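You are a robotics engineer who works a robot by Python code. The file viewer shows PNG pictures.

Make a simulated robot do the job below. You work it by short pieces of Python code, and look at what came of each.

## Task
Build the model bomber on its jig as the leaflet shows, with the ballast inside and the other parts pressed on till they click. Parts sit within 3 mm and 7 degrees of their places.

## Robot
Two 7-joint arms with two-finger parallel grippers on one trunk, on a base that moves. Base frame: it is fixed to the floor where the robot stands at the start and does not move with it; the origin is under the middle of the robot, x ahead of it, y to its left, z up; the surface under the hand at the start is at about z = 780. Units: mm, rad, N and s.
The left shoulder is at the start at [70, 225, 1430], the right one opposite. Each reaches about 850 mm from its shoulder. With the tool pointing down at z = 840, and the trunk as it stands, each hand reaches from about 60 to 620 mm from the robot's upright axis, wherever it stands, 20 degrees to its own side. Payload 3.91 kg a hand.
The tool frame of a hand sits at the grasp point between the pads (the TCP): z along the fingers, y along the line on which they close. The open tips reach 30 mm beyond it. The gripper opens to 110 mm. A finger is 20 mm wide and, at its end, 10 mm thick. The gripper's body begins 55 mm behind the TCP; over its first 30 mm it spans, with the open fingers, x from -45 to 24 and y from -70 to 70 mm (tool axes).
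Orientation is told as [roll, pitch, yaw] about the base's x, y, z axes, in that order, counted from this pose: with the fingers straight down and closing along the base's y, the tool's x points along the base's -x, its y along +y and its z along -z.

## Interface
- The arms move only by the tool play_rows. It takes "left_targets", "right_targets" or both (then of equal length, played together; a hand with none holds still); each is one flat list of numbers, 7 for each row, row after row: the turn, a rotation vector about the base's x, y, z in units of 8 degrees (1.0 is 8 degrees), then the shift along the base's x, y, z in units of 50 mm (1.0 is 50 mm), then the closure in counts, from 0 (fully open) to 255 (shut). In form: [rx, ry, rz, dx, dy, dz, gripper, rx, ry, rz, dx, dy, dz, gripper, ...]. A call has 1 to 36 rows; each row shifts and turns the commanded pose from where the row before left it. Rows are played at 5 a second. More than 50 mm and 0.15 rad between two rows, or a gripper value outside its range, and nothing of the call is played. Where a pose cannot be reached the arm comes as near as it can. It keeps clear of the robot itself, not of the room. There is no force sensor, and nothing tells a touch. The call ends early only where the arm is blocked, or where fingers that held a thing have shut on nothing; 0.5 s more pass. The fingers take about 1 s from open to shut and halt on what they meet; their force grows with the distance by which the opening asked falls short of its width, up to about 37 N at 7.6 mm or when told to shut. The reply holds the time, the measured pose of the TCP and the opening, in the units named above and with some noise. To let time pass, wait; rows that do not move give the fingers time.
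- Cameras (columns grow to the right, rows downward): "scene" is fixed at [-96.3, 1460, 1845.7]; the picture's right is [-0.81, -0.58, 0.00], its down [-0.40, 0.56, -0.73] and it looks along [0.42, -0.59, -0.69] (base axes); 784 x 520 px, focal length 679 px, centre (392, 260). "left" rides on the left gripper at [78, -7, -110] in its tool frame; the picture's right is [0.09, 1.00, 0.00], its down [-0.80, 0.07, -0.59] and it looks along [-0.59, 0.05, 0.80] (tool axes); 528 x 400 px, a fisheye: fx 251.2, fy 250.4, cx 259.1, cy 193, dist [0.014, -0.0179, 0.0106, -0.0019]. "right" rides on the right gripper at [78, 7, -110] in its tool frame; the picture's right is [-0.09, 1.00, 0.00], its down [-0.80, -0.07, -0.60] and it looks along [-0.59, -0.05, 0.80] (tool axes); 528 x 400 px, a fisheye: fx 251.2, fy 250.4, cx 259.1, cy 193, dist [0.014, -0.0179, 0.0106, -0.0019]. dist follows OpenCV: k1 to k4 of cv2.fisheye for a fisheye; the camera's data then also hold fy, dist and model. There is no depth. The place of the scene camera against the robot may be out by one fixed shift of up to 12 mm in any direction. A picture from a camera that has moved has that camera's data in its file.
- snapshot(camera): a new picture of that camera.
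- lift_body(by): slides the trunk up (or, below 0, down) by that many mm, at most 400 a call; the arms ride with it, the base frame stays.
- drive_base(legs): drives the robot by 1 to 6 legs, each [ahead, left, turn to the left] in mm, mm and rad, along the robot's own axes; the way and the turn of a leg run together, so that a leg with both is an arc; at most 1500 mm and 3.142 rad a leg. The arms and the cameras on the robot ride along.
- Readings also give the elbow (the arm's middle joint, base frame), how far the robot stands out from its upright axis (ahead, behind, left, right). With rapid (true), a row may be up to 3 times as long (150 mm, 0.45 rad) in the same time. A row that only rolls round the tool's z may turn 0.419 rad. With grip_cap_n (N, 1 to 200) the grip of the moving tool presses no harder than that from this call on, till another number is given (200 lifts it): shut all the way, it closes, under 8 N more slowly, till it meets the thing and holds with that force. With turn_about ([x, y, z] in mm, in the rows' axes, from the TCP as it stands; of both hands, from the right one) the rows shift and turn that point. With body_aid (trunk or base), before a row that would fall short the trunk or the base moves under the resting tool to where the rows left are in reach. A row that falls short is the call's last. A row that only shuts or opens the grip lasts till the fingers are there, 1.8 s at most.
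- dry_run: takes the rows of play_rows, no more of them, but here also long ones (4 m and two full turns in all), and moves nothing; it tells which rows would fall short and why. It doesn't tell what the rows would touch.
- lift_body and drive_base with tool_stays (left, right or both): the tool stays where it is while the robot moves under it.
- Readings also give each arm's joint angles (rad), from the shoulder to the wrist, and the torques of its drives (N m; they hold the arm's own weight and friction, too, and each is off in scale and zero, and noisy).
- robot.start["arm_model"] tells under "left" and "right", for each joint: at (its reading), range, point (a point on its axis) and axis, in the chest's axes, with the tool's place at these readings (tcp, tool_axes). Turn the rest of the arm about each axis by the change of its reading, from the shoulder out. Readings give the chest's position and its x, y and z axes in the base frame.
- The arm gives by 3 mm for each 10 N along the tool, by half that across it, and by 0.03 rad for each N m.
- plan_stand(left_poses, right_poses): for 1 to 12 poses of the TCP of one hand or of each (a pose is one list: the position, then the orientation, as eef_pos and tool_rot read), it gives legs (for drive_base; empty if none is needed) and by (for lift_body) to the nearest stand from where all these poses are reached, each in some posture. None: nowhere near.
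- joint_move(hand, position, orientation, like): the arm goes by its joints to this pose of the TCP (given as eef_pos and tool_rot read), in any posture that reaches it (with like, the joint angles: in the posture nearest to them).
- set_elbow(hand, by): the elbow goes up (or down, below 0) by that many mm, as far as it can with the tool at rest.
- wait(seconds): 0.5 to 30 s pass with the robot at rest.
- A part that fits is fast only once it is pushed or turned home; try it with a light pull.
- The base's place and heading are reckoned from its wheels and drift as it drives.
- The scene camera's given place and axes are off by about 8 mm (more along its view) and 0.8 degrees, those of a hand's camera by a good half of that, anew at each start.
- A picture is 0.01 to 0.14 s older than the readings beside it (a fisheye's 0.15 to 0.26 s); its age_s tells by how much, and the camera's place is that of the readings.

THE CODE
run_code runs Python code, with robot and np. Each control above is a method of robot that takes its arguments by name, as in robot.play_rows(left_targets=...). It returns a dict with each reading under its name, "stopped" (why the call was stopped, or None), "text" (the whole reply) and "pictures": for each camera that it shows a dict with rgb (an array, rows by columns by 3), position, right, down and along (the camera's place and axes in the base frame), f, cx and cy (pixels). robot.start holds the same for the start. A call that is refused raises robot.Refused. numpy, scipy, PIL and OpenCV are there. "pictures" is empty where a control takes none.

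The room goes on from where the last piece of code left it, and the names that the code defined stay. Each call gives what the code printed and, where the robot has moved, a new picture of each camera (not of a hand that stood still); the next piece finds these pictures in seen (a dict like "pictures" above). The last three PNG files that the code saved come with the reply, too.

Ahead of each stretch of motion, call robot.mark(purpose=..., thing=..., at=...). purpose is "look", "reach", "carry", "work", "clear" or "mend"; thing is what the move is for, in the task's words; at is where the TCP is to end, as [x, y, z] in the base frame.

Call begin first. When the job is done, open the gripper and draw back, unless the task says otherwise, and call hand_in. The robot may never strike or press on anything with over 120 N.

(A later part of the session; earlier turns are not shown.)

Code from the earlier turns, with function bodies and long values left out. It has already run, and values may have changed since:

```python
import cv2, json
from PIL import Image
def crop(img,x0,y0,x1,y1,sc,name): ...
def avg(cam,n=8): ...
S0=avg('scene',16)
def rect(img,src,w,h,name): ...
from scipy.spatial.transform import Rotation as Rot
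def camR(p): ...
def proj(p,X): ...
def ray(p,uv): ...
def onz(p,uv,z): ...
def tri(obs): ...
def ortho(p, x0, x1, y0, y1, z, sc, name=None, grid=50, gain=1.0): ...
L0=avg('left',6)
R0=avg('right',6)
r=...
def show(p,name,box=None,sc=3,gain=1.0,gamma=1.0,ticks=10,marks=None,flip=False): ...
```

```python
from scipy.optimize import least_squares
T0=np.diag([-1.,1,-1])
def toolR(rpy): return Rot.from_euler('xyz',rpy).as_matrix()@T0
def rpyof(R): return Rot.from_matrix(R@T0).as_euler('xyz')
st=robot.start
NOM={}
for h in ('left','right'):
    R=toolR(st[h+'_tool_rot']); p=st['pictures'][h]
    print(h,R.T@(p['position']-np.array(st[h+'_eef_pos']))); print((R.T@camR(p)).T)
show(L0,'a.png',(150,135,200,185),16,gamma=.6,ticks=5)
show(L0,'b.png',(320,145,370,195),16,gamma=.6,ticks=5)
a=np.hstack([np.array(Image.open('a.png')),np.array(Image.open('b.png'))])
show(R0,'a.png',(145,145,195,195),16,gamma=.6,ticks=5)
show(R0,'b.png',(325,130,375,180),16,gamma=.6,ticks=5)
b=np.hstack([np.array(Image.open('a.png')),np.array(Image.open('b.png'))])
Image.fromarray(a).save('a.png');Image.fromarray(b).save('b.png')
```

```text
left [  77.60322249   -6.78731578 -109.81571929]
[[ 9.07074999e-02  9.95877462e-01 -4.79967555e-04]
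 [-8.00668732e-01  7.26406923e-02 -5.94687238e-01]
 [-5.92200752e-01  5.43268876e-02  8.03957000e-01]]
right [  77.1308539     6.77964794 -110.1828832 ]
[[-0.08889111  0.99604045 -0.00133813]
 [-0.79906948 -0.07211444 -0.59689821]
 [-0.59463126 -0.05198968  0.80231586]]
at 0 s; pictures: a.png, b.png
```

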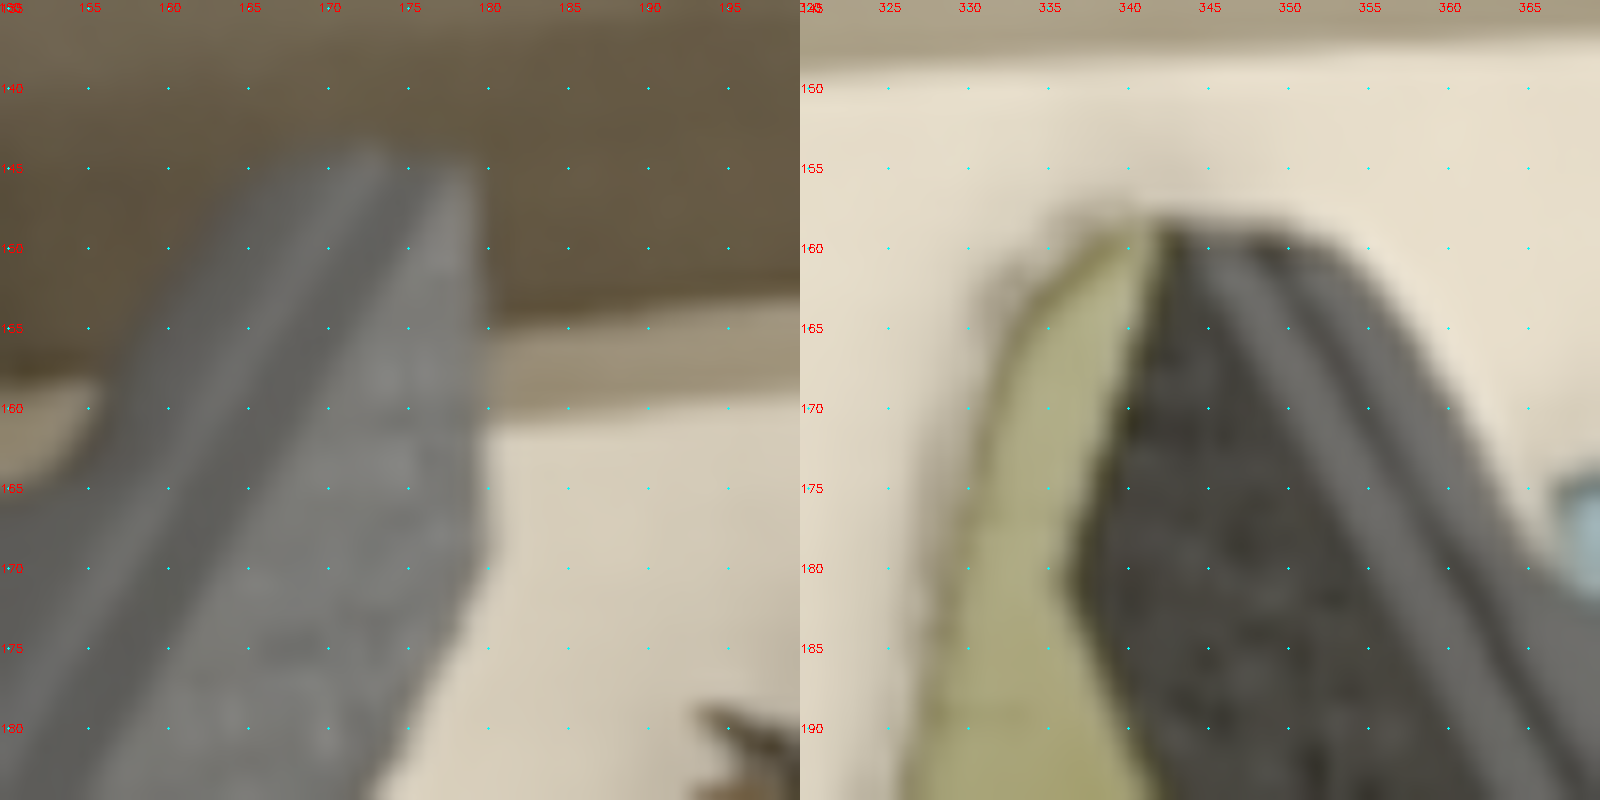

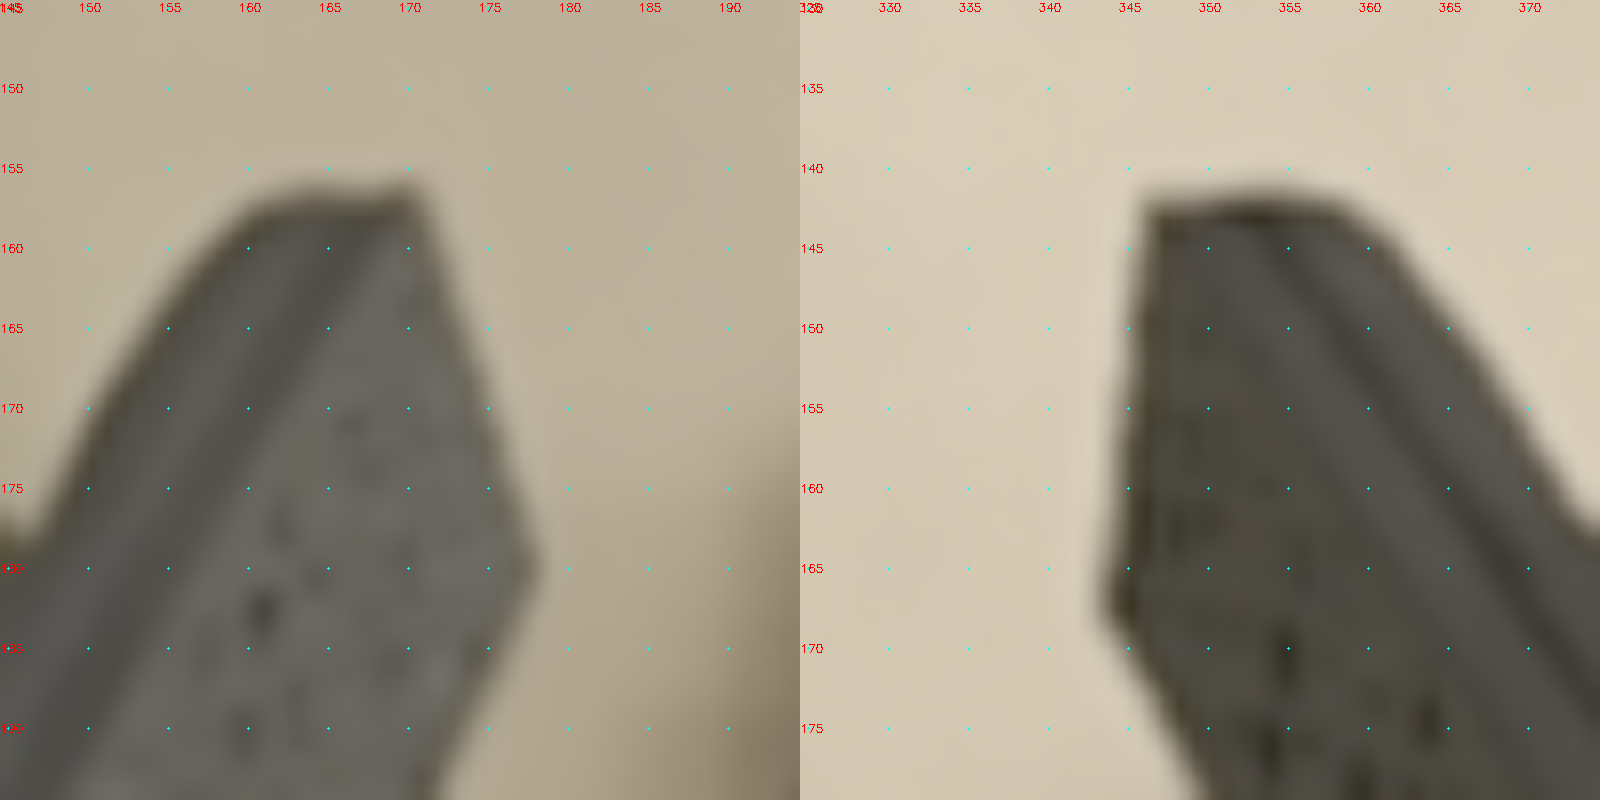

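```python
def nominal(h,az=0.089,el=np.radians(36.55),rad=77.8):
    s=-1 if h=='left' else 1
    a=s*az
    t=np.array([rad*np.cos(a),rad*np.sin(a),-110.])
    al=np.array([-np.sin(el)*np.cos(a),-np.sin(el)*np.sin(a),np.cos(el)])
    ri=np.array([-np.sin(a),np.cos(a),0]); dn=np.cross(al,ri)
    return np.array([ri,dn,al]).T,t
NOM={h:nominal(h) for h in ('left','right')}
INTR={k:L0[k] for k in ('f','fy','cx','cy','dist','model')}
def mk(R,t,intr=INTR):
    d=dict(intr); d.update(position=np.array(t,float),right=R[:,0],down=R[:,1],along=R[:,2]); return d
def mount(h,d):
    R,t=NOM[h]; return Rot.from_rotvec(d[3:]).as_matrix()@R,t+d[:3]
FC={'left':[(179.1,144.3),(180.1,169.3),(342.0,158.3),(336.3,181.0)],'right':[(170.7,156.0),(178.2,180.0),(346.0,141.7),(343.3,167.7)]}
SC={'left':[(133.7,233.7),(192,240.2),(343.3,248.3),(393.3,248)],'right':[(112.3,255.8),(167.5,257.2),(340.3,247.6),(404.2,239.2)]}
def hw_res(D,g):
    # g: half width, tip z, screws x,z,y1,y2
    r=[]
    for h in D:
        c=mk(*mount(h,D[h]))
        F=np.array([[g[0],-55,g[1]],[-g[0],-55,g[1]],[g[0],55,g[1]],[-g[0],55,g[1]]])
        r+=list(((proj(c,F)-FC[h])/.4).ravel())
        Sx=np.array([[g[2],-g[5],g[3]],[g[2],-g[4],g[3]],[g[2],g[4],g[3]],[g[2],g[5],g[3]]])
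        r+=list(((proj(c,Sx)-SC[h])/.5).ravel())
        r+=list(D[h][:3]/4)+list(D[h][3:]/.008)
    r+=[(g[0]-10)/1,(g[1]-30)/.5]
    return r
def f(x): return hw_res({'left':x[:6],'right':x[6:12]},x[12:])
s=least_squares(f,np.r_[np.zeros(12),10,30,24,-60,23,42])
np.set_printoptions(precision=3,suppress=True,linewidth=150)
print(s.x,s.cost); print(s.fun); print(np.sqrt(np.diag(np.linalg.inv(s.jac.T@s.jac))))
CAL={'left':s.x[:6].copy(),'right':s.x[6:12].copy()}; G=s.x[12:].copy()
print(robot.plan_stand(left_poses=[[785,220,830,0,0,1.75],[785,220,950,0,0,1.75]]))
print(robot.plan_stand(left_poses=[[785,220,830,0,0,-1.39],[785,220,950,0,0,-1.39]]))
```

```text
[  4.078  -2.491  -5.486  -0.004   0.003  -0.004  -1.785  -0.057   3.497  -0.003   0.     -0.001   9.405  30.031  21.503 -61.746  25.131  45.835] 7.595614041825586
[-1.269  1.048  1.074 -0.555  1.638 -0.359 -1.195 -0.126 -0.267 -0.176  0.265 -0.16   0.025 -0.081 -0.203  0.375  1.02  -0.623 -1.372 -0.495  0.436
 -0.532  0.308 -0.445  0.021  0.456 -0.306  0.037  0.152 -0.131 -0.076  0.294 -0.066 -0.347  0.149  0.035 -0.148  0.113 -0.446 -0.014  0.874 -0.333
  0.026 -0.073 -0.595  0.062]
[0.808 0.636 0.71  0.003 0.005 0.003 0.762 0.471 0.694 0.002 0.005 0.002 0.11  0.493 1.986 1.745 0.858 1.55 ]
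{'stopped': None, 'text': 'legs: [[300.0, 0.0, 0.0]]\nby: -100.0', 'legs': [[300.0, 0.0, 0.0]], 'by': -100.0, 'pictures': {}}
{'stopped': None, 'text': 'legs: [[300.0, 0.0, 0.0]]\nby: -100.0', 'legs': [[300.0, 0.0, 0.0]], 'by': -100.0, 'pictures': {}}
at 0 s; pictures: scene
```

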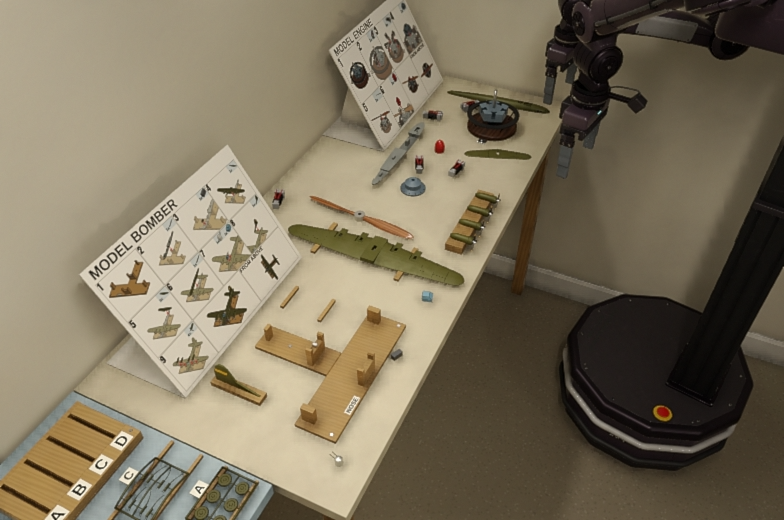

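```python
show(S0,'a.png',(290,160,520,310),6)
show(R0,'b.png',(390,60,528,260),6)
show(L0,'c.png',(350,135,528,345),7)
```

```text
at 0 s; pictures: a.png, b.png, c.png
```

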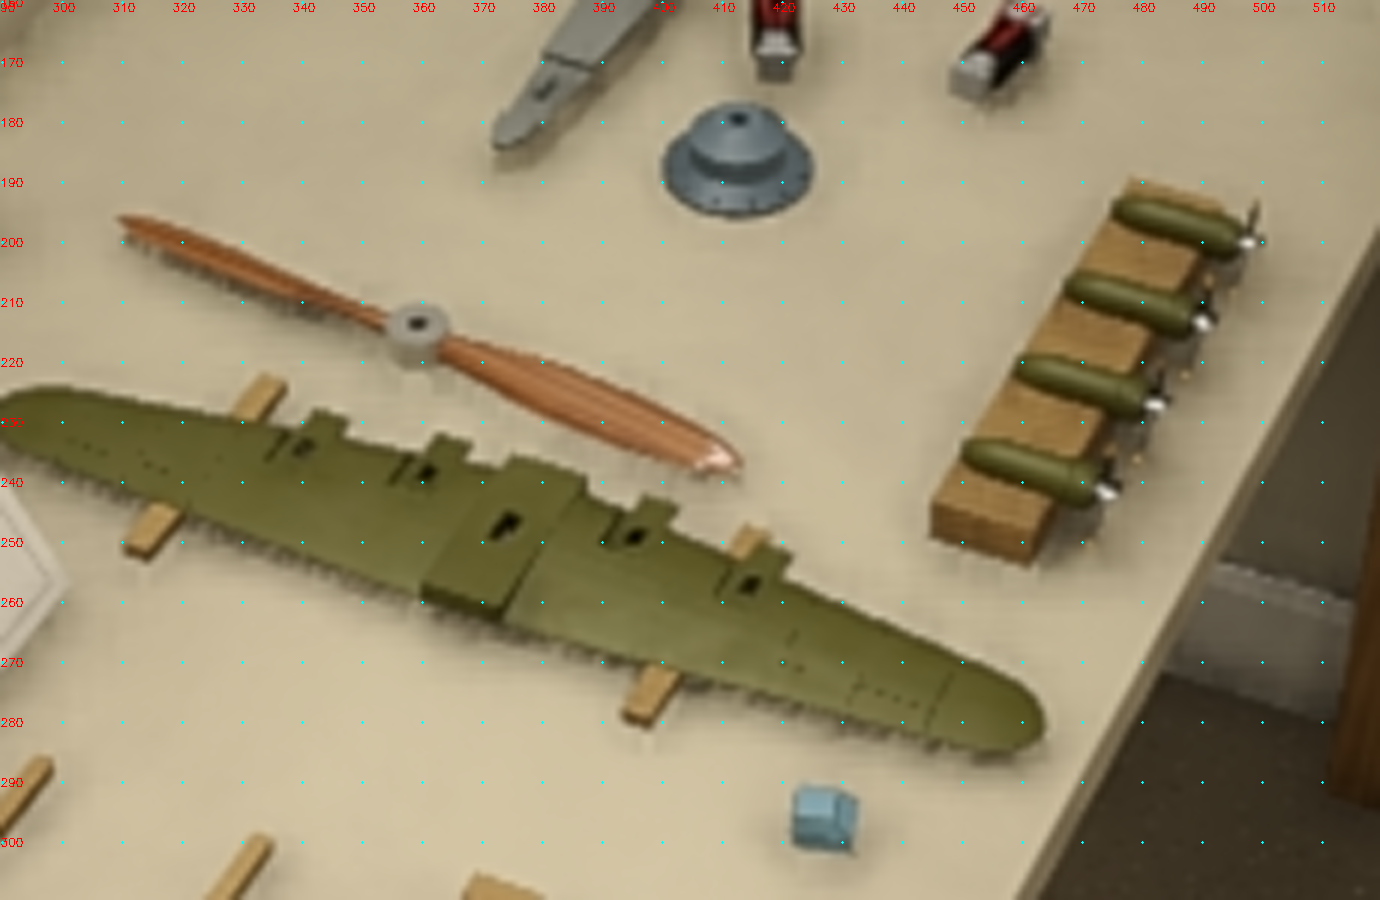

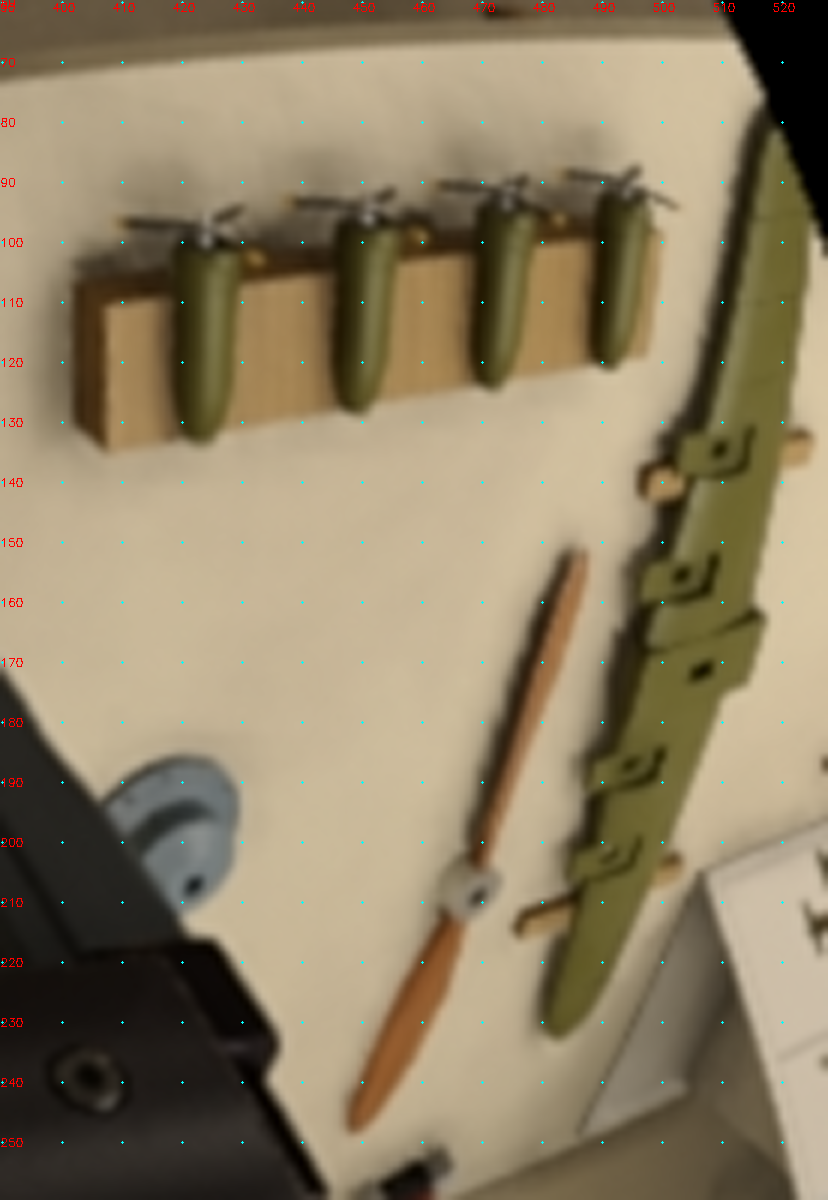

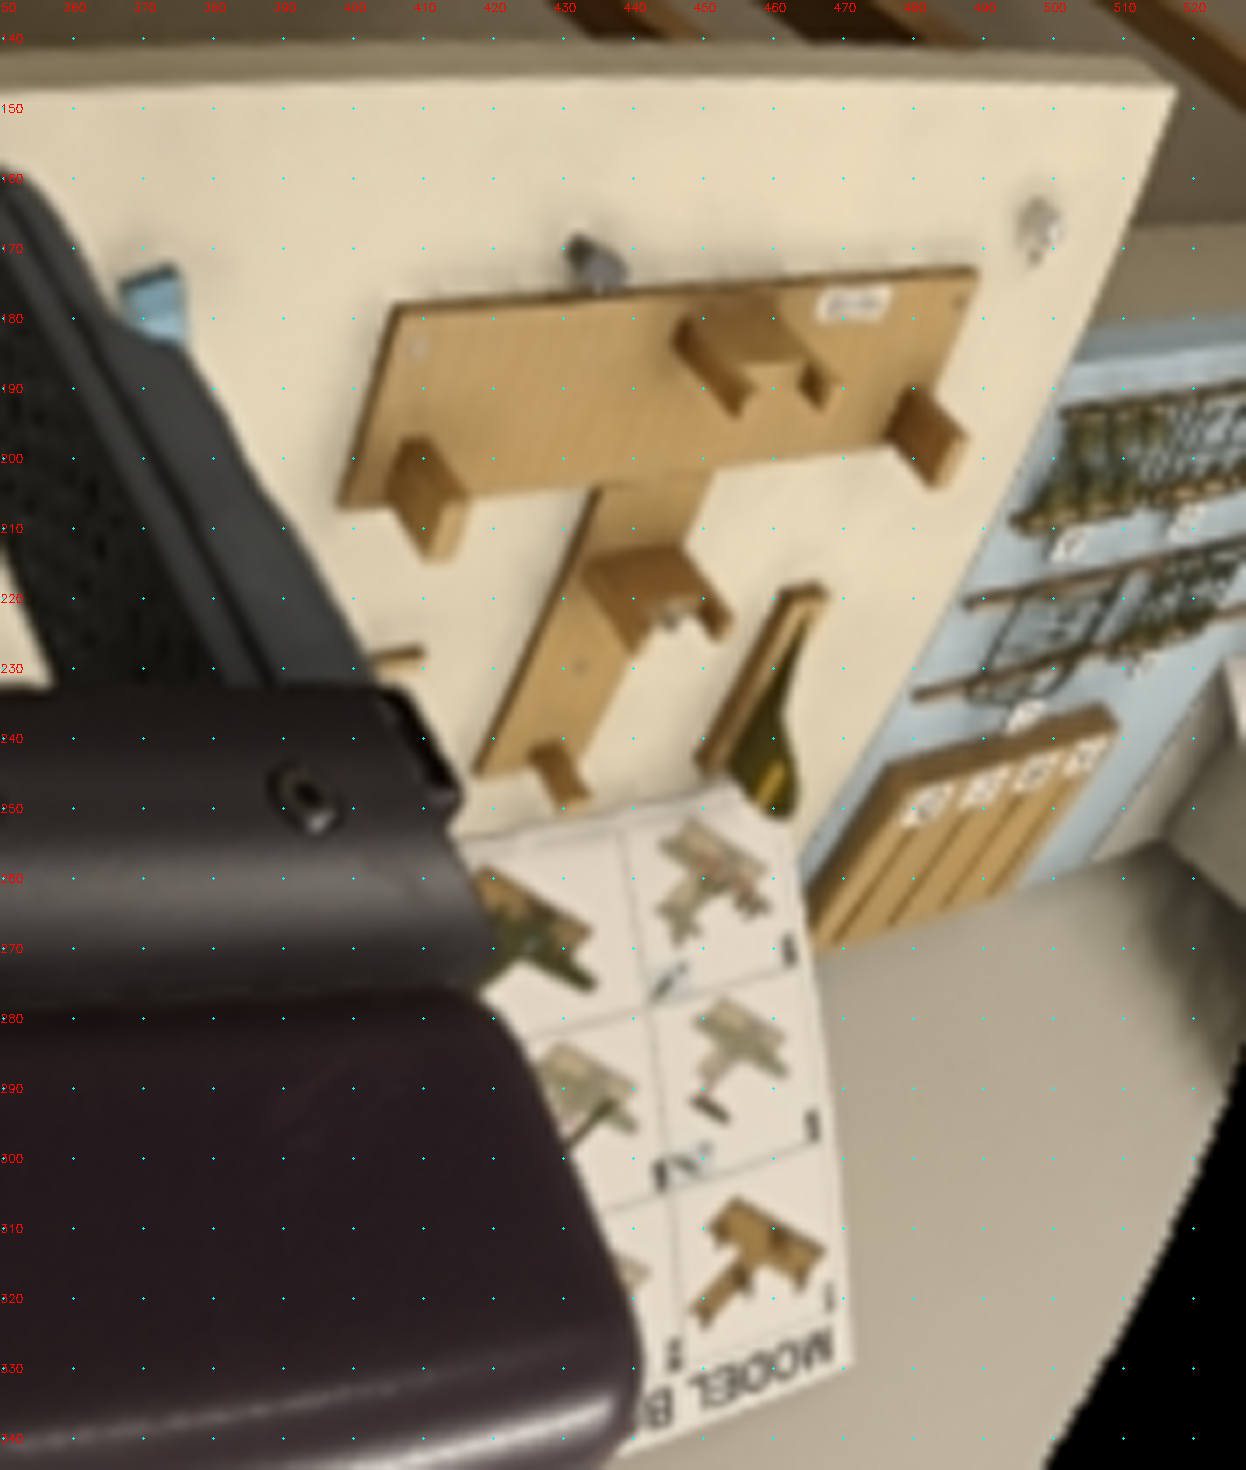

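```python
show(S0,'a.png',(200,280,450,520),5)
show(S0,'b.png',(245,295,415,450),8)
```

```text
at 0 s; pictures: a.png, b.png
```

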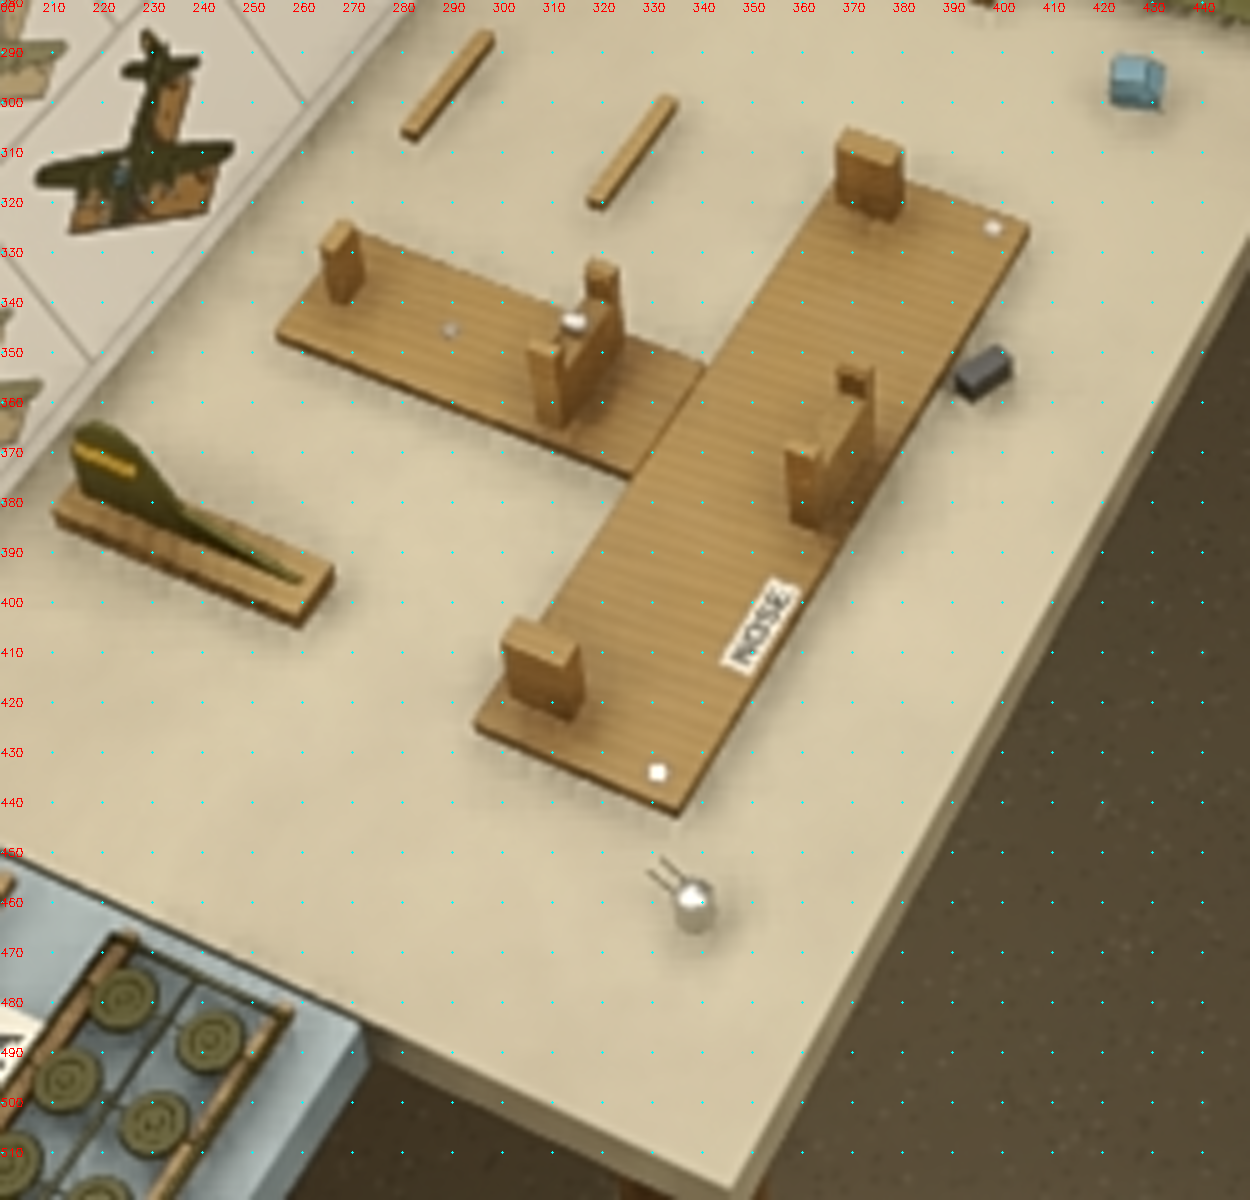

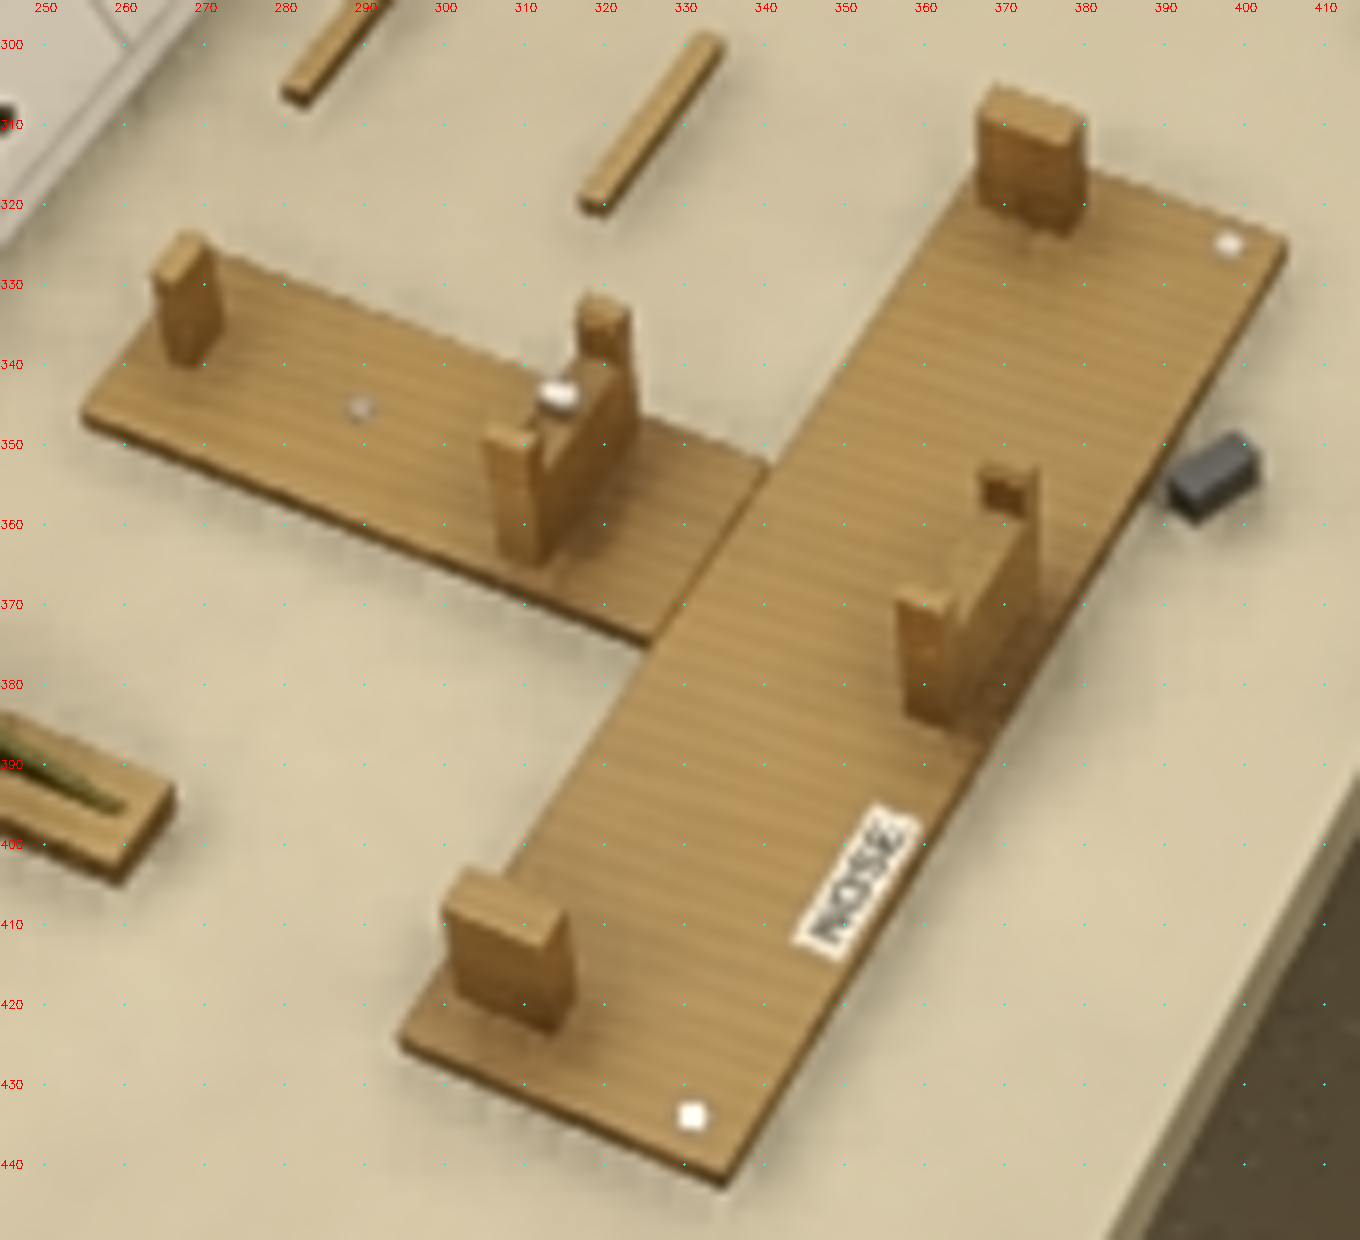

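```python
DB={}; OBS={}; STAND=0; OFF={0:np.zeros(3)}; CAL['scene']=np.zeros(6); PTS={}
def store(name,p,h):
    q={k:v for k,v in p.items() if k!='all'}; q['h']=h; q['stand']=0 if h=='scene' else STAND; DB[name]=q
store('S0',S0,'scene');store('L0',L0,'left');store('R0',R0,'right')
def Rz(a): c,s=np.cos(a),np.sin(a); return np.array([[c,-s,0],[s,c,0],[0,0,1.]])
PIV=np.array([500.,500,0])
def toolpose(p):
    Rn,tn=NOM[p['h']]; R=camR(p)@Rn.T; return R,p['position']-R@tn
def wcam(p,cal,off):
    h=p['h']
    if h=='scene':
        d=cal[h]; R=Rot.from_rotvec(d[3:]).as_matrix()@camR(p); t=p['position']+d[:3]
    else:
        Rt,tt=toolpose(p); Rm,tm=mount(h,cal[h]); R=Rt@Rm; t=tt+Rt@tm
        o=off[p['stand']]; Z=Rz(o[2]); R=Z@R; t=Z@(t-PIV)+PIV+[o[0],o[1],0]
    return R,t
def tocur(X): o=OFF[STAND]; return (np.asarray(X,float)-PIV-[o[0],o[1],0])@Rz(o[2])+PIV
def cam(name):
    p=DB[name]; R,t=wcam(p,CAL,OFF); R=Rz(OFF[STAND][2]).T@R; t=tocur(t)
    q=dict(p); q.update(position=t,right=R[:,0],down=R[:,1],along=R[:,2]); return q
def ob(pic,**kw):
    for k,v in kw.items(): OBS.setdefault(k,{})[pic]=v
SAMEZ=[]
def bundle(verbose=True,thr=1.0):
    global G
    names=[k for k in OBS if len(OBS[k])>=2]
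    sts=[k for k in OFF if k!=0]
    X0=[]
    for k in names:
        X0.append(tri([(mk(*wcam(DB[n],CAL,OFF),DB[n]),uv[:2]) for n,uv in OBS[k].items()])[0])
    per={}
    for i,k in enumerate(names):
        for n,uv in OBS[k].items(): per.setdefault(n,[]).append((i,uv[0],uv[1],uv[2] if len(uv)>2 else .5))
    per={n:np.array(v) for n,v in per.items()}
    n0=24+3*len(sts)
    def un(x):
        cal={'left':x[:6],'right':x[6:12],'scene':x[12:18]}; off={0:np.zeros(3)}
        for j,k in enumerate(sts): off[k]=x[24+3*j:27+3*j]
        return cal,x[18:24],off,x[n0:].reshape(-1,3)
    def f(x):
        cal,g,off,X=un(x)
        r=hw_res({'left':cal['left'],'right':cal['right']},g)+list(cal['scene'][:3]/12)+list(cal['scene'][3:]/.014)
        for k in sts: r+=list(off[k]/[30,30,.03])
        for n,a in per.items():
            c=mk(*wcam(DB[n],cal,off),DB[n]); r+=list(((proj(c,X[a[:,0].astype(int)])-a[:,1:3])/a[:,3:4]).ravel())
        for grp in SAMEZ:
            z=np.array([X[names.index(k),2] for k in grp if k in names])
            if len(z)>1: r+=list((z-z.mean())/.3)
        return np.array(r)
    x0=np.r_[CAL['left'],CAL['right'],CAL['scene'],G,np.ravel([OFF[k] for k in sts]),np.ravel(X0)]
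    s=least_squares(f,x0,loss='soft_l1',f_scale=1.5,x_scale='jac',max_nfev=40)
    cal,g,off,X=un(s.x); CAL.update({k:v.copy() for k,v in cal.items()}); G=g.copy(); OFF.update({k:v.copy() for k,v in off.items()})
    sd=np.sqrt(np.diag(np.linalg.pinv(s.jac.T@s.jac)))
    for i,k in enumerate(names): PTS[k]=X[i].copy()
    print('cost',s.cost,'n',len(s.fun)-len(x0))
    for j,h in enumerate(('left','right','scene')): print(h,CAL[h]*[1,1,1,1e3,1e3,1e3],'sd',sd[6*j:6*j+6]*[1,1,1,1e3,1e3,1e3])
    print('G',G,'OFF',OFF)
    for i,k in enumerate(names):
        e={n:np.round(proj(cam(n),tocur(X[i]))-uv[:2],1) for n,uv in OBS[k].items()}
        bad={n:v.tolist() for n,v in e.items() if np.abs(v).max()>thr}
        if verbose or bad: print(k,np.round(tocur(X[i]),1),np.round(sd[n0+3*i:n0+3*i+3],1),len(e),bad or '')
ob('S0',tph=(497,153),cone=(412.5,179.4),hub=(359.1,213.6),wh1=(414.5,257),wh2=(395.3,249),wh3=(360.7,238.3),wh4=(340.3,234),whc=(373.8,247.3),
   ebFL=(444.6,243.6),ebNL=(461.2,248.2),ebFR=(477.8,189),js1=(397.9,324.9),js2=(330.9,434),js3=(289.5,345.5),tNL=(346.3,517),
   jNL=(334.8,441.6),jNR=(405.2,324.3),pin=(314.3,343.5),lfBR=(301,257),lfTL=(79.5,273.5),nose=(351.5,404.8),clip=(481,140.3))
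ob('R0',tph=(289.8,162.3),cone=(421.9,207.3),hub=(469.2,208.8),wh1=(509.5,134.6),wh2=(503.3,155.5),wh3=(494.7,187.2),wh4=(491.3,202.3),whc=(506.5,171.3),
   ebFL=(497.5,118.8),ebNL=(500,97.8),ebFR=(407.2,135),ebNR=(407,110.6),lfBR=(507,205),clip=(274.8,194.5))
ob('L0',wh1=(327.3,209),ebFL=(299.5,196.7),ebNL=(299.3,179.8),ebFR=(195.5,204.3),ebNR=(191.7,188.2),js1=(409.3,184.2),js2=(486.5,177.6),js3=(432.3,229.7),tNL=(517.7,147.2),
   jNL=(489.5,173.8),jNR=(406.5,179),pin=(445.8,222.5),lfTL=(471.5,329),nose=(471.3,177.9))
SAMEZ.append(['js1','js2','js3']);SAMEZ.append(['ebFL','ebNL','ebFR','ebNR']);SAMEZ.append(['jNL','jNR','nose'])
bundle()
ortho(cam('S0'),450,950,-250,450,800,2,'a.png');
```

```text
cost 15.630648266950208 n 69
left [ 5.227 -2.722 -4.929 -5.003 -4.776 -4.115] sd [0.627 0.466 0.704 2.174 3.903 2.281]
right [-1.036  0.144  4.022 -0.921 -5.136 -1.083] sd [0.672 0.376 0.672 1.841 4.838 2.043]
scene [-4.467  7.976 -2.038  7.075  1.538  7.136] sd [6.415 8.542 8.949 3.804 6.401 2.934]
G [  9.44   30.004  21.003 -60.666  25.615  46.716] OFF {0: array([0., 0., 0.])}
tph [569.7  62.3 774.4] [2.3 0.9 3.6] 2 
cone [668.6 323.6 802.1] [2.4 1.7 2.7] 2 
hub [706.3 495.1 787.5] [2.7 2.2 3. ] 2 
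wh1 [512.2 541.1 786.3] [1.9 2.  2.4] 3 
wh2 [563.  544.7 786.1] [2.1 2.3 2.6] 2 
wh3 [649.3 562.4 786.4] [2.5 2.4 2.8] 2 
wh4 [696.8 578.8 786.9] [2.7 2.5 3. ] 2 
whc [601.2 574.9 793. ] [2.3 2.4 2.7] 2 
ebFL [478.3 469.5 792.9] [1.7 1.7 2.1] 3 
ebNL [437.2 461.2 792.9] [1.5 1.6 2.1] 3 
ebFR [519.3 251.6 793. ] [1.6 1.1 2.1] 3 
js1 [425.9 726.  785. ] [1.8 2.9 2.3] 2 
js2 [ 374.1 1002.5  785. ] [2.  4.5 2.3] 2 
js3 [569.5 895.7 784.9] [2.5 4.  2.3] 2 
tNL [ 259.4 1103.   776.8] [2.3 5.1 2.7] 2 
jNL [ 360.  1009.5  783.4] [2.  4.5 2.3] 2 
jNR [415.1 714.2 783.3] [1.8 2.9 2.3] 2 
pin [510.  884.3 821.6] [2.3 3.9 2.5] 2 
lfBR [725.7 685.4 778.5] [3.  3.  3.3] 2 
lfTL [ 792.5 1126.8 1044.7] [3.7 5.5 2.8] 2 
nose [383.5 932.6 783.4] [2.  4.1 2.3] 2 
clip [634.4  34.9 773. ] [3.1 1.1 4. ] 2 
ebNR [478.1 244.6 792.8] [1.5 1.2 2.1] 2
at 0 s; pictures: a.png
```

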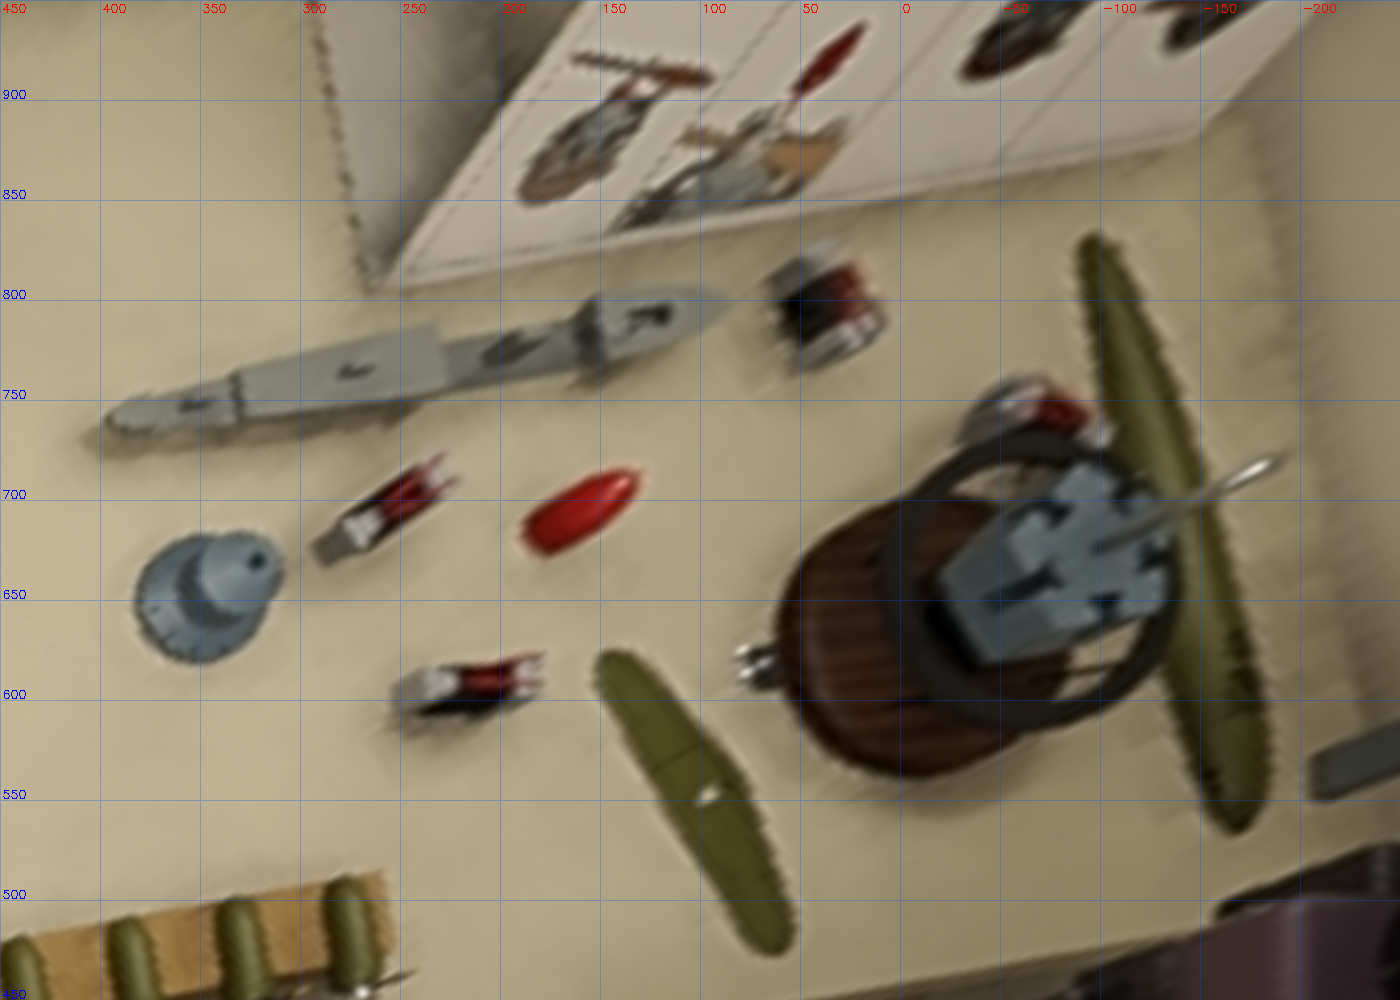

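```python
AM=robot.start['arm_model']
def fk(h,q,pts=False):
    m=AM[h]; R=np.eye(3); t=np.zeros(3); P=[]
    for i in range(7):
        a=np.array(m['axis'][i]); a=a/np.linalg.norm(a); p=np.array(m['point'][i])
        P.append(R@p+t)
        Ri=Rot.from_rotvec(a*(q[i]-m['at'][i])).as_matrix()
        t=t+R@(p-Ri@p); R=R@Ri
    out=(R@np.array(m['tool_axes']).T,R@np.array(m['tcp'])+t)
    return out+(np.array(P),) if pts else out
def ik(h,R,t,q0=None):
    rg=np.array(AM[h]['range']); qn=np.array([.5,.4,-.3,1.4,0,-1.3,.3]) if q0 is None else np.array(q0)
    def f(q):
        Rq,tq=fk(h,q); return np.r_[tq-t,200*Rot.from_matrix(Rq@R.T).as_rotvec(),.3*(q-qn)]
    s=least_squares(f,np.clip(qn,rg[:,0]+.06,rg[:,1]-.06),bounds=(rg[:,0]+.05,rg[:,1]-.05)); return s.x,np.linalg.norm(s.fun[:6])
A0=np.arctan2(*(PTS['js1']-PTS['js2'])[[0,1]]*[1,-1]); print(A0)
def uv(X): return np.asarray(X,float)@Rz(A0)
def xy(U): return Rz(A0)@np.asarray(U,float)
for k in ('pin','whc','js1','js2','js3','tNL','lfBR','lfTL','ebFR','ebNL'): print(k,uv(PTS[k]))
S=cam('S0')
for n,px,z in [('belly nose',(422,122),796),('belly tail',(372.5,183.5),794),('notch rear',(400,148.7),796),('eng leaflet BL',(384,148.5),777),('eng leaflet BR',(443.5,80),777),('ballast',(396,354),782),('turret',(338,461),788),('canopy',(427,296),786)]: print(n,uv(onz(S,px,z)))
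for ur,vr,dz in [(270,600,-150),(290,620,-150)]:
    print(ur,vr,dz)
    for h,n,P,yaw in [('right','belly',(805,90,815),90),('right','bellyup',(790,90,930),90),('right','jig',(660,775,850),0),('right','jigup',(660,775,950),0),('right','wing',(696,455,815),0),('right','wingj',(600,775,860),-90),('right','eng',(580,870,865),0),('right','engp',(540,175,825),0),('left','bal',(528,700,808),0),('left','tail',(780,775,900),90),('left','tur',(520,950,810),0),('left','turup',(520,950,930),0)]:
        q,e=ik(h,toolR([0,0,np.radians(yaw)]),np.array(P)-[ur,vr,1430+dz]); print(h,n,np.round(q,2),round(e,1))
```

```text
0.18526000729905878
pin [664.192 775.269 821.622]
whc [696.778 454.36  792.983]
js1 [552.339 635.157 784.978]
js2 [552.339 916.468 784.958]
js3 [724.793 775.486 784.945]
tNL [ 458.134 1036.327  776.766]
lfBR [839.5   539.985 778.461]
lfTL [ 986.469  961.577 1044.684]
ebFR [556.765 151.653 792.961]
ebNL [514.717 372.743 792.921]
belly nose [803.885 -67.012 796.   ]
belly tail [804.981 244.058 794.   ]
notch rear [805.073  78.344 796.   ]
eng leaflet BL [856.591  70.938 777.   ]
eng leaflet BR [ 850.325 -343.907  777.   ]
ballast [524.886 702.613 782.   ]
turret [514.817 959.017 788.   ]
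canopy [529.832 536.218 786.   ]
270 600 -150
right belly [ 0.75  0.61 -0.    0.49 -1.12 -1.09 -0.94] 0.0
right bellyup [ 0.64  0.27  0.75  1.13 -0.91 -1.9  -1.43] 0.0
right jig [ 0.3  -0.35 -0.85  1.22  0.01 -1.67  0.89] 3.7
right jigup [ 0.47 -0.35 -1.03  1.36  0.65 -1.96  0.44] 4.9
right wing [-0.04  0.01 -0.23  1.73  0.03 -1.7   0.21] 0.0
right wingj [ 0.31 -0.33 -1.18  1.27  0.93 -1.78  1.85] 0.0
right eng [ 0.23 -0.35 -1.12  1.31 -0.08 -1.58  1.23] 42.5
right engp [-0.2  -0.25  0.82  2.02 -0.21 -1.7  -0.64] 0.0
left bal [-0.44  0.3  -0.56  2.11  0.17 -1.59  0.46] 0.0
left tail [ 0.33  0.11 -0.35  1.58  0.64 -1.92  1.26] 0.0
left tur [-0.43 -0.33  0.61  2.13 -0.22 -1.59 -0.47] 0.0
left turup [-0.43 -0.21  0.51  2.42  0.1  -1.95 -0.64] 0.0
290 620 -150
right belly [ 0.72  0.67 -0.04  0.51 -1.19 -1.02 -0.89] 0.0
right bellyup [ 0.61  0.28  0.8   1.17 -0.91 -1.91 -1.5 ] 0.0
right jig [ 0.25 -0.29 -0.91  1.33  0.2  -1.71  0.74] 0.0
right jigup [ 0.29 -0.34 -0.85  1.52  0.   -1.96  0.9 ] 2.5
right wing [-0.11  0.03 -0.19  1.81  0.02 -1.7   0.17] 0.0
right wingj [ 0.28 -0.23 -1.24  1.42  0.89 -1.82  1.94] 0.0
right eng [ 0.2  -0.35 -1.14  1.33  0.04 -1.66  1.13] 25.2
right engp [-0.16 -0.27  0.93  2.01 -0.23 -1.7  -0.73] 0.0
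left bal [-0.41  0.36 -0.69  2.12  0.2  -1.59  0.56] 0.0
left tail [ 0.28  0.12 -0.41  1.65  0.65 -1.94  1.32] 0.0
left tur [-0.55 -0.35  0.51  2.19 -0.09 -1.55 -0.53] 0.0
left turup [-0.66  0.24  0.17  2.46  0.89 -1.96 -0.84] 3.4
at 0 s; pictures: none, as the robot has not moved
```

```python
for ur,vr,dz in [(300,400,-80),(290,400,-100)]:
    print(ur,vr,dz)
    for h,n,P,yaw in [('right','belly',(805,90,815),90),('right','bellyup',(790,90,950),90),('right','bellycarry',(660,400,950),0)]:
        q,e=ik(h,toolR([0,0,np.radians(yaw)]),np.array(P)-[ur,vr,1430+dz]); print(h,n,np.round(q,2),round(e,1))
for ur,vr,dz in [(300,720,-80),(290,720,-100)]:
    print(ur,vr,dz)
    for h,n,P,yaw in [('right','jig',(660,775,850),0),('right','jigup',(660,775,950),0),('right','wing',(696,455,815),0),('right','wingj',(600,775,860),-90),('right','wingjup',(600,775,940),-90),('right','eng',(580,870,865),0),('right','engp',(540,175,825),0),('left','bal',(528,700,808),0),('left','tail',(780,775,860),90),('left','tail',(780,775,860),-90),('left','tur',(520,950,810),0),('left','turup',(520,950,930),0)]:
        q,e=ik(h,toolR([0,0,np.radians(yaw)]),np.array(P)-[ur,vr,1430+dz]); print(h,n,np.round(q,2),round(e,1))
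show(S0,'a.png',(500,0,784,480),2.5,gamma=.6,ticks=0)
print(uv(onz(S,(670,383),250)),uv(onz(S,(712,403),250)),uv(onz(S,(517,293),0)))
```

```text
300 400 -80
right belly [ 0.47  0.44 -0.28  0.97 -1.21 -1.02 -0.35] 0.0
right bellyup [ 0.28 -0.09  0.44  1.6  -0.69 -1.89 -1.31] 0.0
right bellycarry [ 0.04  0.03 -0.72  1.87  0.17 -1.88  0.56] 0.0
290 400 -100
right belly [ 0.51  0.44 -0.27  0.96 -1.29 -1.04 -0.29] 0.0
right bellyup [ 0.32 -0.09  0.43  1.6  -0.64 -1.93 -1.35] 0.0
right bellycarry [ 0.08  0.01 -0.71  1.88  0.16 -1.93  0.55] 0.0
300 720 -80
right jig [ 0.07 -0.06 -0.8   1.49  0.17 -1.59  0.63] 0.0
right jigup [ 0.12 -0.06 -0.83  1.74  0.18 -1.87  0.66] 0.0
right wing [-0.15 -0.01  0.14  1.65 -0.2  -1.5   0.05] 0.0
right wingj [ 0.07 -0.   -1.11  1.58  1.   -1.65  1.68] 0.0
right wingjup [ 0.19  0.1  -1.16  1.83  0.73 -1.9   2.02] 0.0
right eng [ 0.09 -0.16 -1.1   1.43  0.27 -1.62  0.84] 0.0
right engp [-0.38  0.54  0.71  1.38 -1.38 -0.92  0.71] 0.0
left bal [-0.18  0.21 -1.    1.74  0.28 -1.46  0.74] 0.0
left tail [ 0.26 -0.14 -0.49  1.28  0.82 -1.57  1.26] 0.0
left tail [ 0.28 -0.08 -0.25  1.28 -0.79 -1.57 -0.52] 0.0
left tur [-0.74  0.04  0.06  2.04 -0.25 -1.29  0.23] 0.0
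left turup [-0.83 -0.    0.    2.42  0.09 -1.59 -0.1 ] 0.0
290 720 -100
right jig [ 0.09 -0.07 -0.79  1.52  0.17 -1.64  0.62] 0.0
right jigup [ 0.15 -0.08 -0.81  1.75  0.17 -1.92  0.65] 0.0
right wing [-0.13 -0.01  0.14  1.68 -0.16 -1.56  0.02] 0.0
right wingj [ 0.12  0.02 -1.12  1.63  0.91 -1.72  1.77] 0.0
right wingjup [ 0.22  0.08 -1.14  1.85  0.69 -1.95  2.04] 0.0
right eng [ 0.11 -0.17 -1.09  1.46  0.25 -1.67  0.84] 0.0
right engp [-0.42  0.66  0.63  1.43 -1.42 -0.8   0.88] 0.0
left bal [-0.16  0.21 -0.99  1.79  0.25 -1.52  0.75] 0.0
left tail [ 0.3  -0.12 -0.51  1.3   0.8  -1.64  1.3 ] 0.0
left tail [ 0.29 -0.11 -0.21  1.31 -0.75 -1.64 -0.59] 0.0
left tur [-0.72 -0.01  0.07  2.09 -0.21 -1.36  0.15] 0.0
left turup [-0.78  0.04 -0.02  2.45  0.15 -1.67 -0.11] 0.0
[-47.735  84.869 250.   ] [-163.841  104.696  250.   ] [ 498.687 -307.993    0.   ]
at 0 s; pictures: a.png
```

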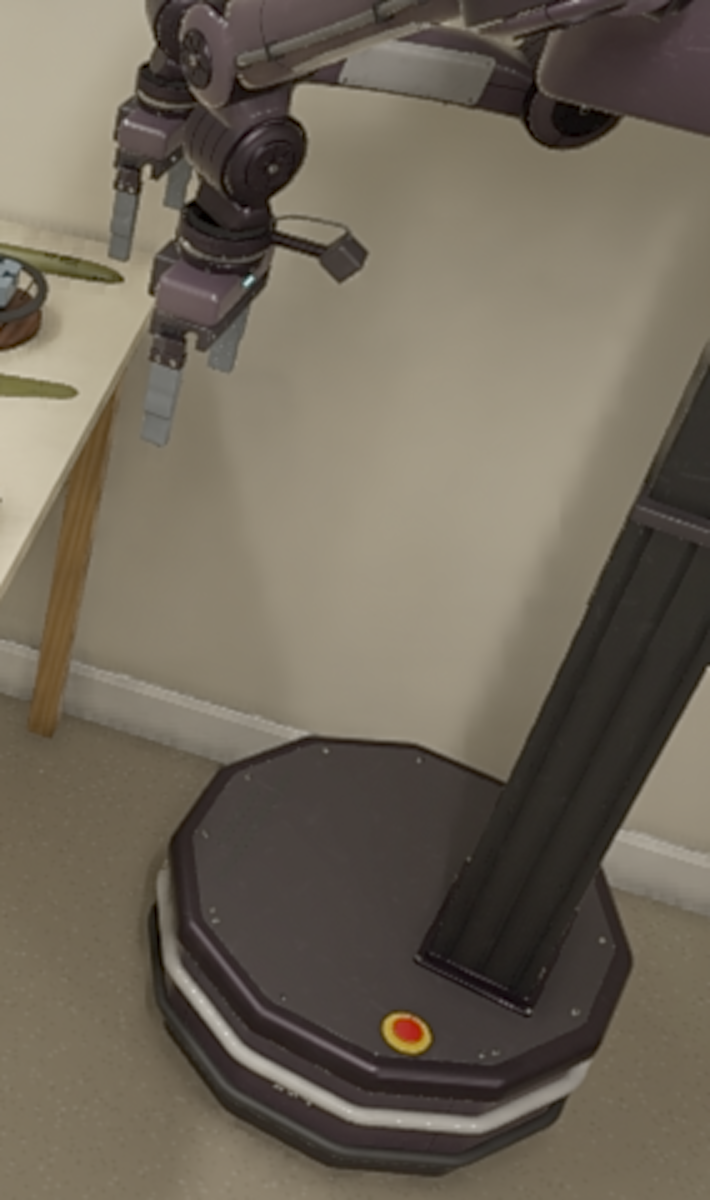

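```python
LAST=dict(robot.start); LOG=[]
def upd(r,quiet=False):
    for k,v in r.items():
        if k!='pictures': LAST[k]=v
    LOG.append({k:v for k,v in r.items() if k not in('pictures','text')})
    for h,p in r.get('pictures',{}).items():
        if h!='scene': LOG[-1][h+'_cam']={k:v for k,v in p.items() if k!='rgb'}
    if r.get('stopped'): print('STOPPED',r['stopped'])
    return r
def leg_to(U):
    x,y,th=LAST['robot x, y, heading']; W=xy([U[0],U[1],0]); d=Rz(-th)@np.array([W[0]-x,W[1]-y,0]); t=A0-th
    if abs(t)<.006: return [float(d[0]),float(d[1]),0.]
    M=np.array([[np.sin(t),-(1-np.cos(t))],[1-np.cos(t),np.sin(t)]])/t
    a=np.linalg.solve(M,d[:2]); return [float(a[0]),float(a[1]),float(t)]
def snap(name,n=5):
    h={'L':'left','R':'right','S':'scene'}[name[0]]; store(name,avg(h,n),h); return cam(name)
robot.mark(purpose='reach',thing='lower fuselage (belly) of the model bomber',at=[775,235,815])
lg=leg_to((285,400)); print(lg)
r=upd(robot.drive_base(legs=[lg])); print(r['text'])
STAND=1; OFF[1]=np.zeros(3)
snap('L1');snap('R1');snap('S1')
```

```text
[245.41096769224006, 426.4298479456667, 0.18626000729905878]
time: 3.7
left_eef_pos: [390.5, 858.0, 1088.3]
left_tool_rot: [-0.004, 0.004, 0.191]
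left_gripper_width: 109.9
left_joint angles: [0.173, 1.89, -0.707, 2.4, -0.981, -0.143, 2.215]
left_joint torques: [5.49, 10.34, 6.17, 0.35, 0.13, -0.17, 0.02]
left_elbow: [180.8, 967.6, 1509.0]
right_eef_pos: [640.3, 560.2, 1018.4]
right_tool_rot: [-0.002, 0.003, 0.191]
right_gripper_width: 109.8
right_joint angles: [0.201, -0.129, -0.578, 1.571, 0.01, -1.808, 0.579]
right_joint torques: [11.14, -6.05, 0.71, 9.24, -0.16, -0.13, -0.05]
right_elbow: [383.3, 309.4, 1147.0]
trunk travel left (down, up): [-925.0, 15.0]
robot x, y, heading: [209.4, 453.5, 0.19]
stands out: [495.0, 265.0, 594.0, 283.0]
chest position: [211.9, 457.1, 1429.6]
chest axes: [[0.9819, 0.1894, -0.0029], [-0.1894, 0.9819, -0.0026], [0.0024, 0.0031, 1.0]]
at 4 s; pictures: scene, right, left
```

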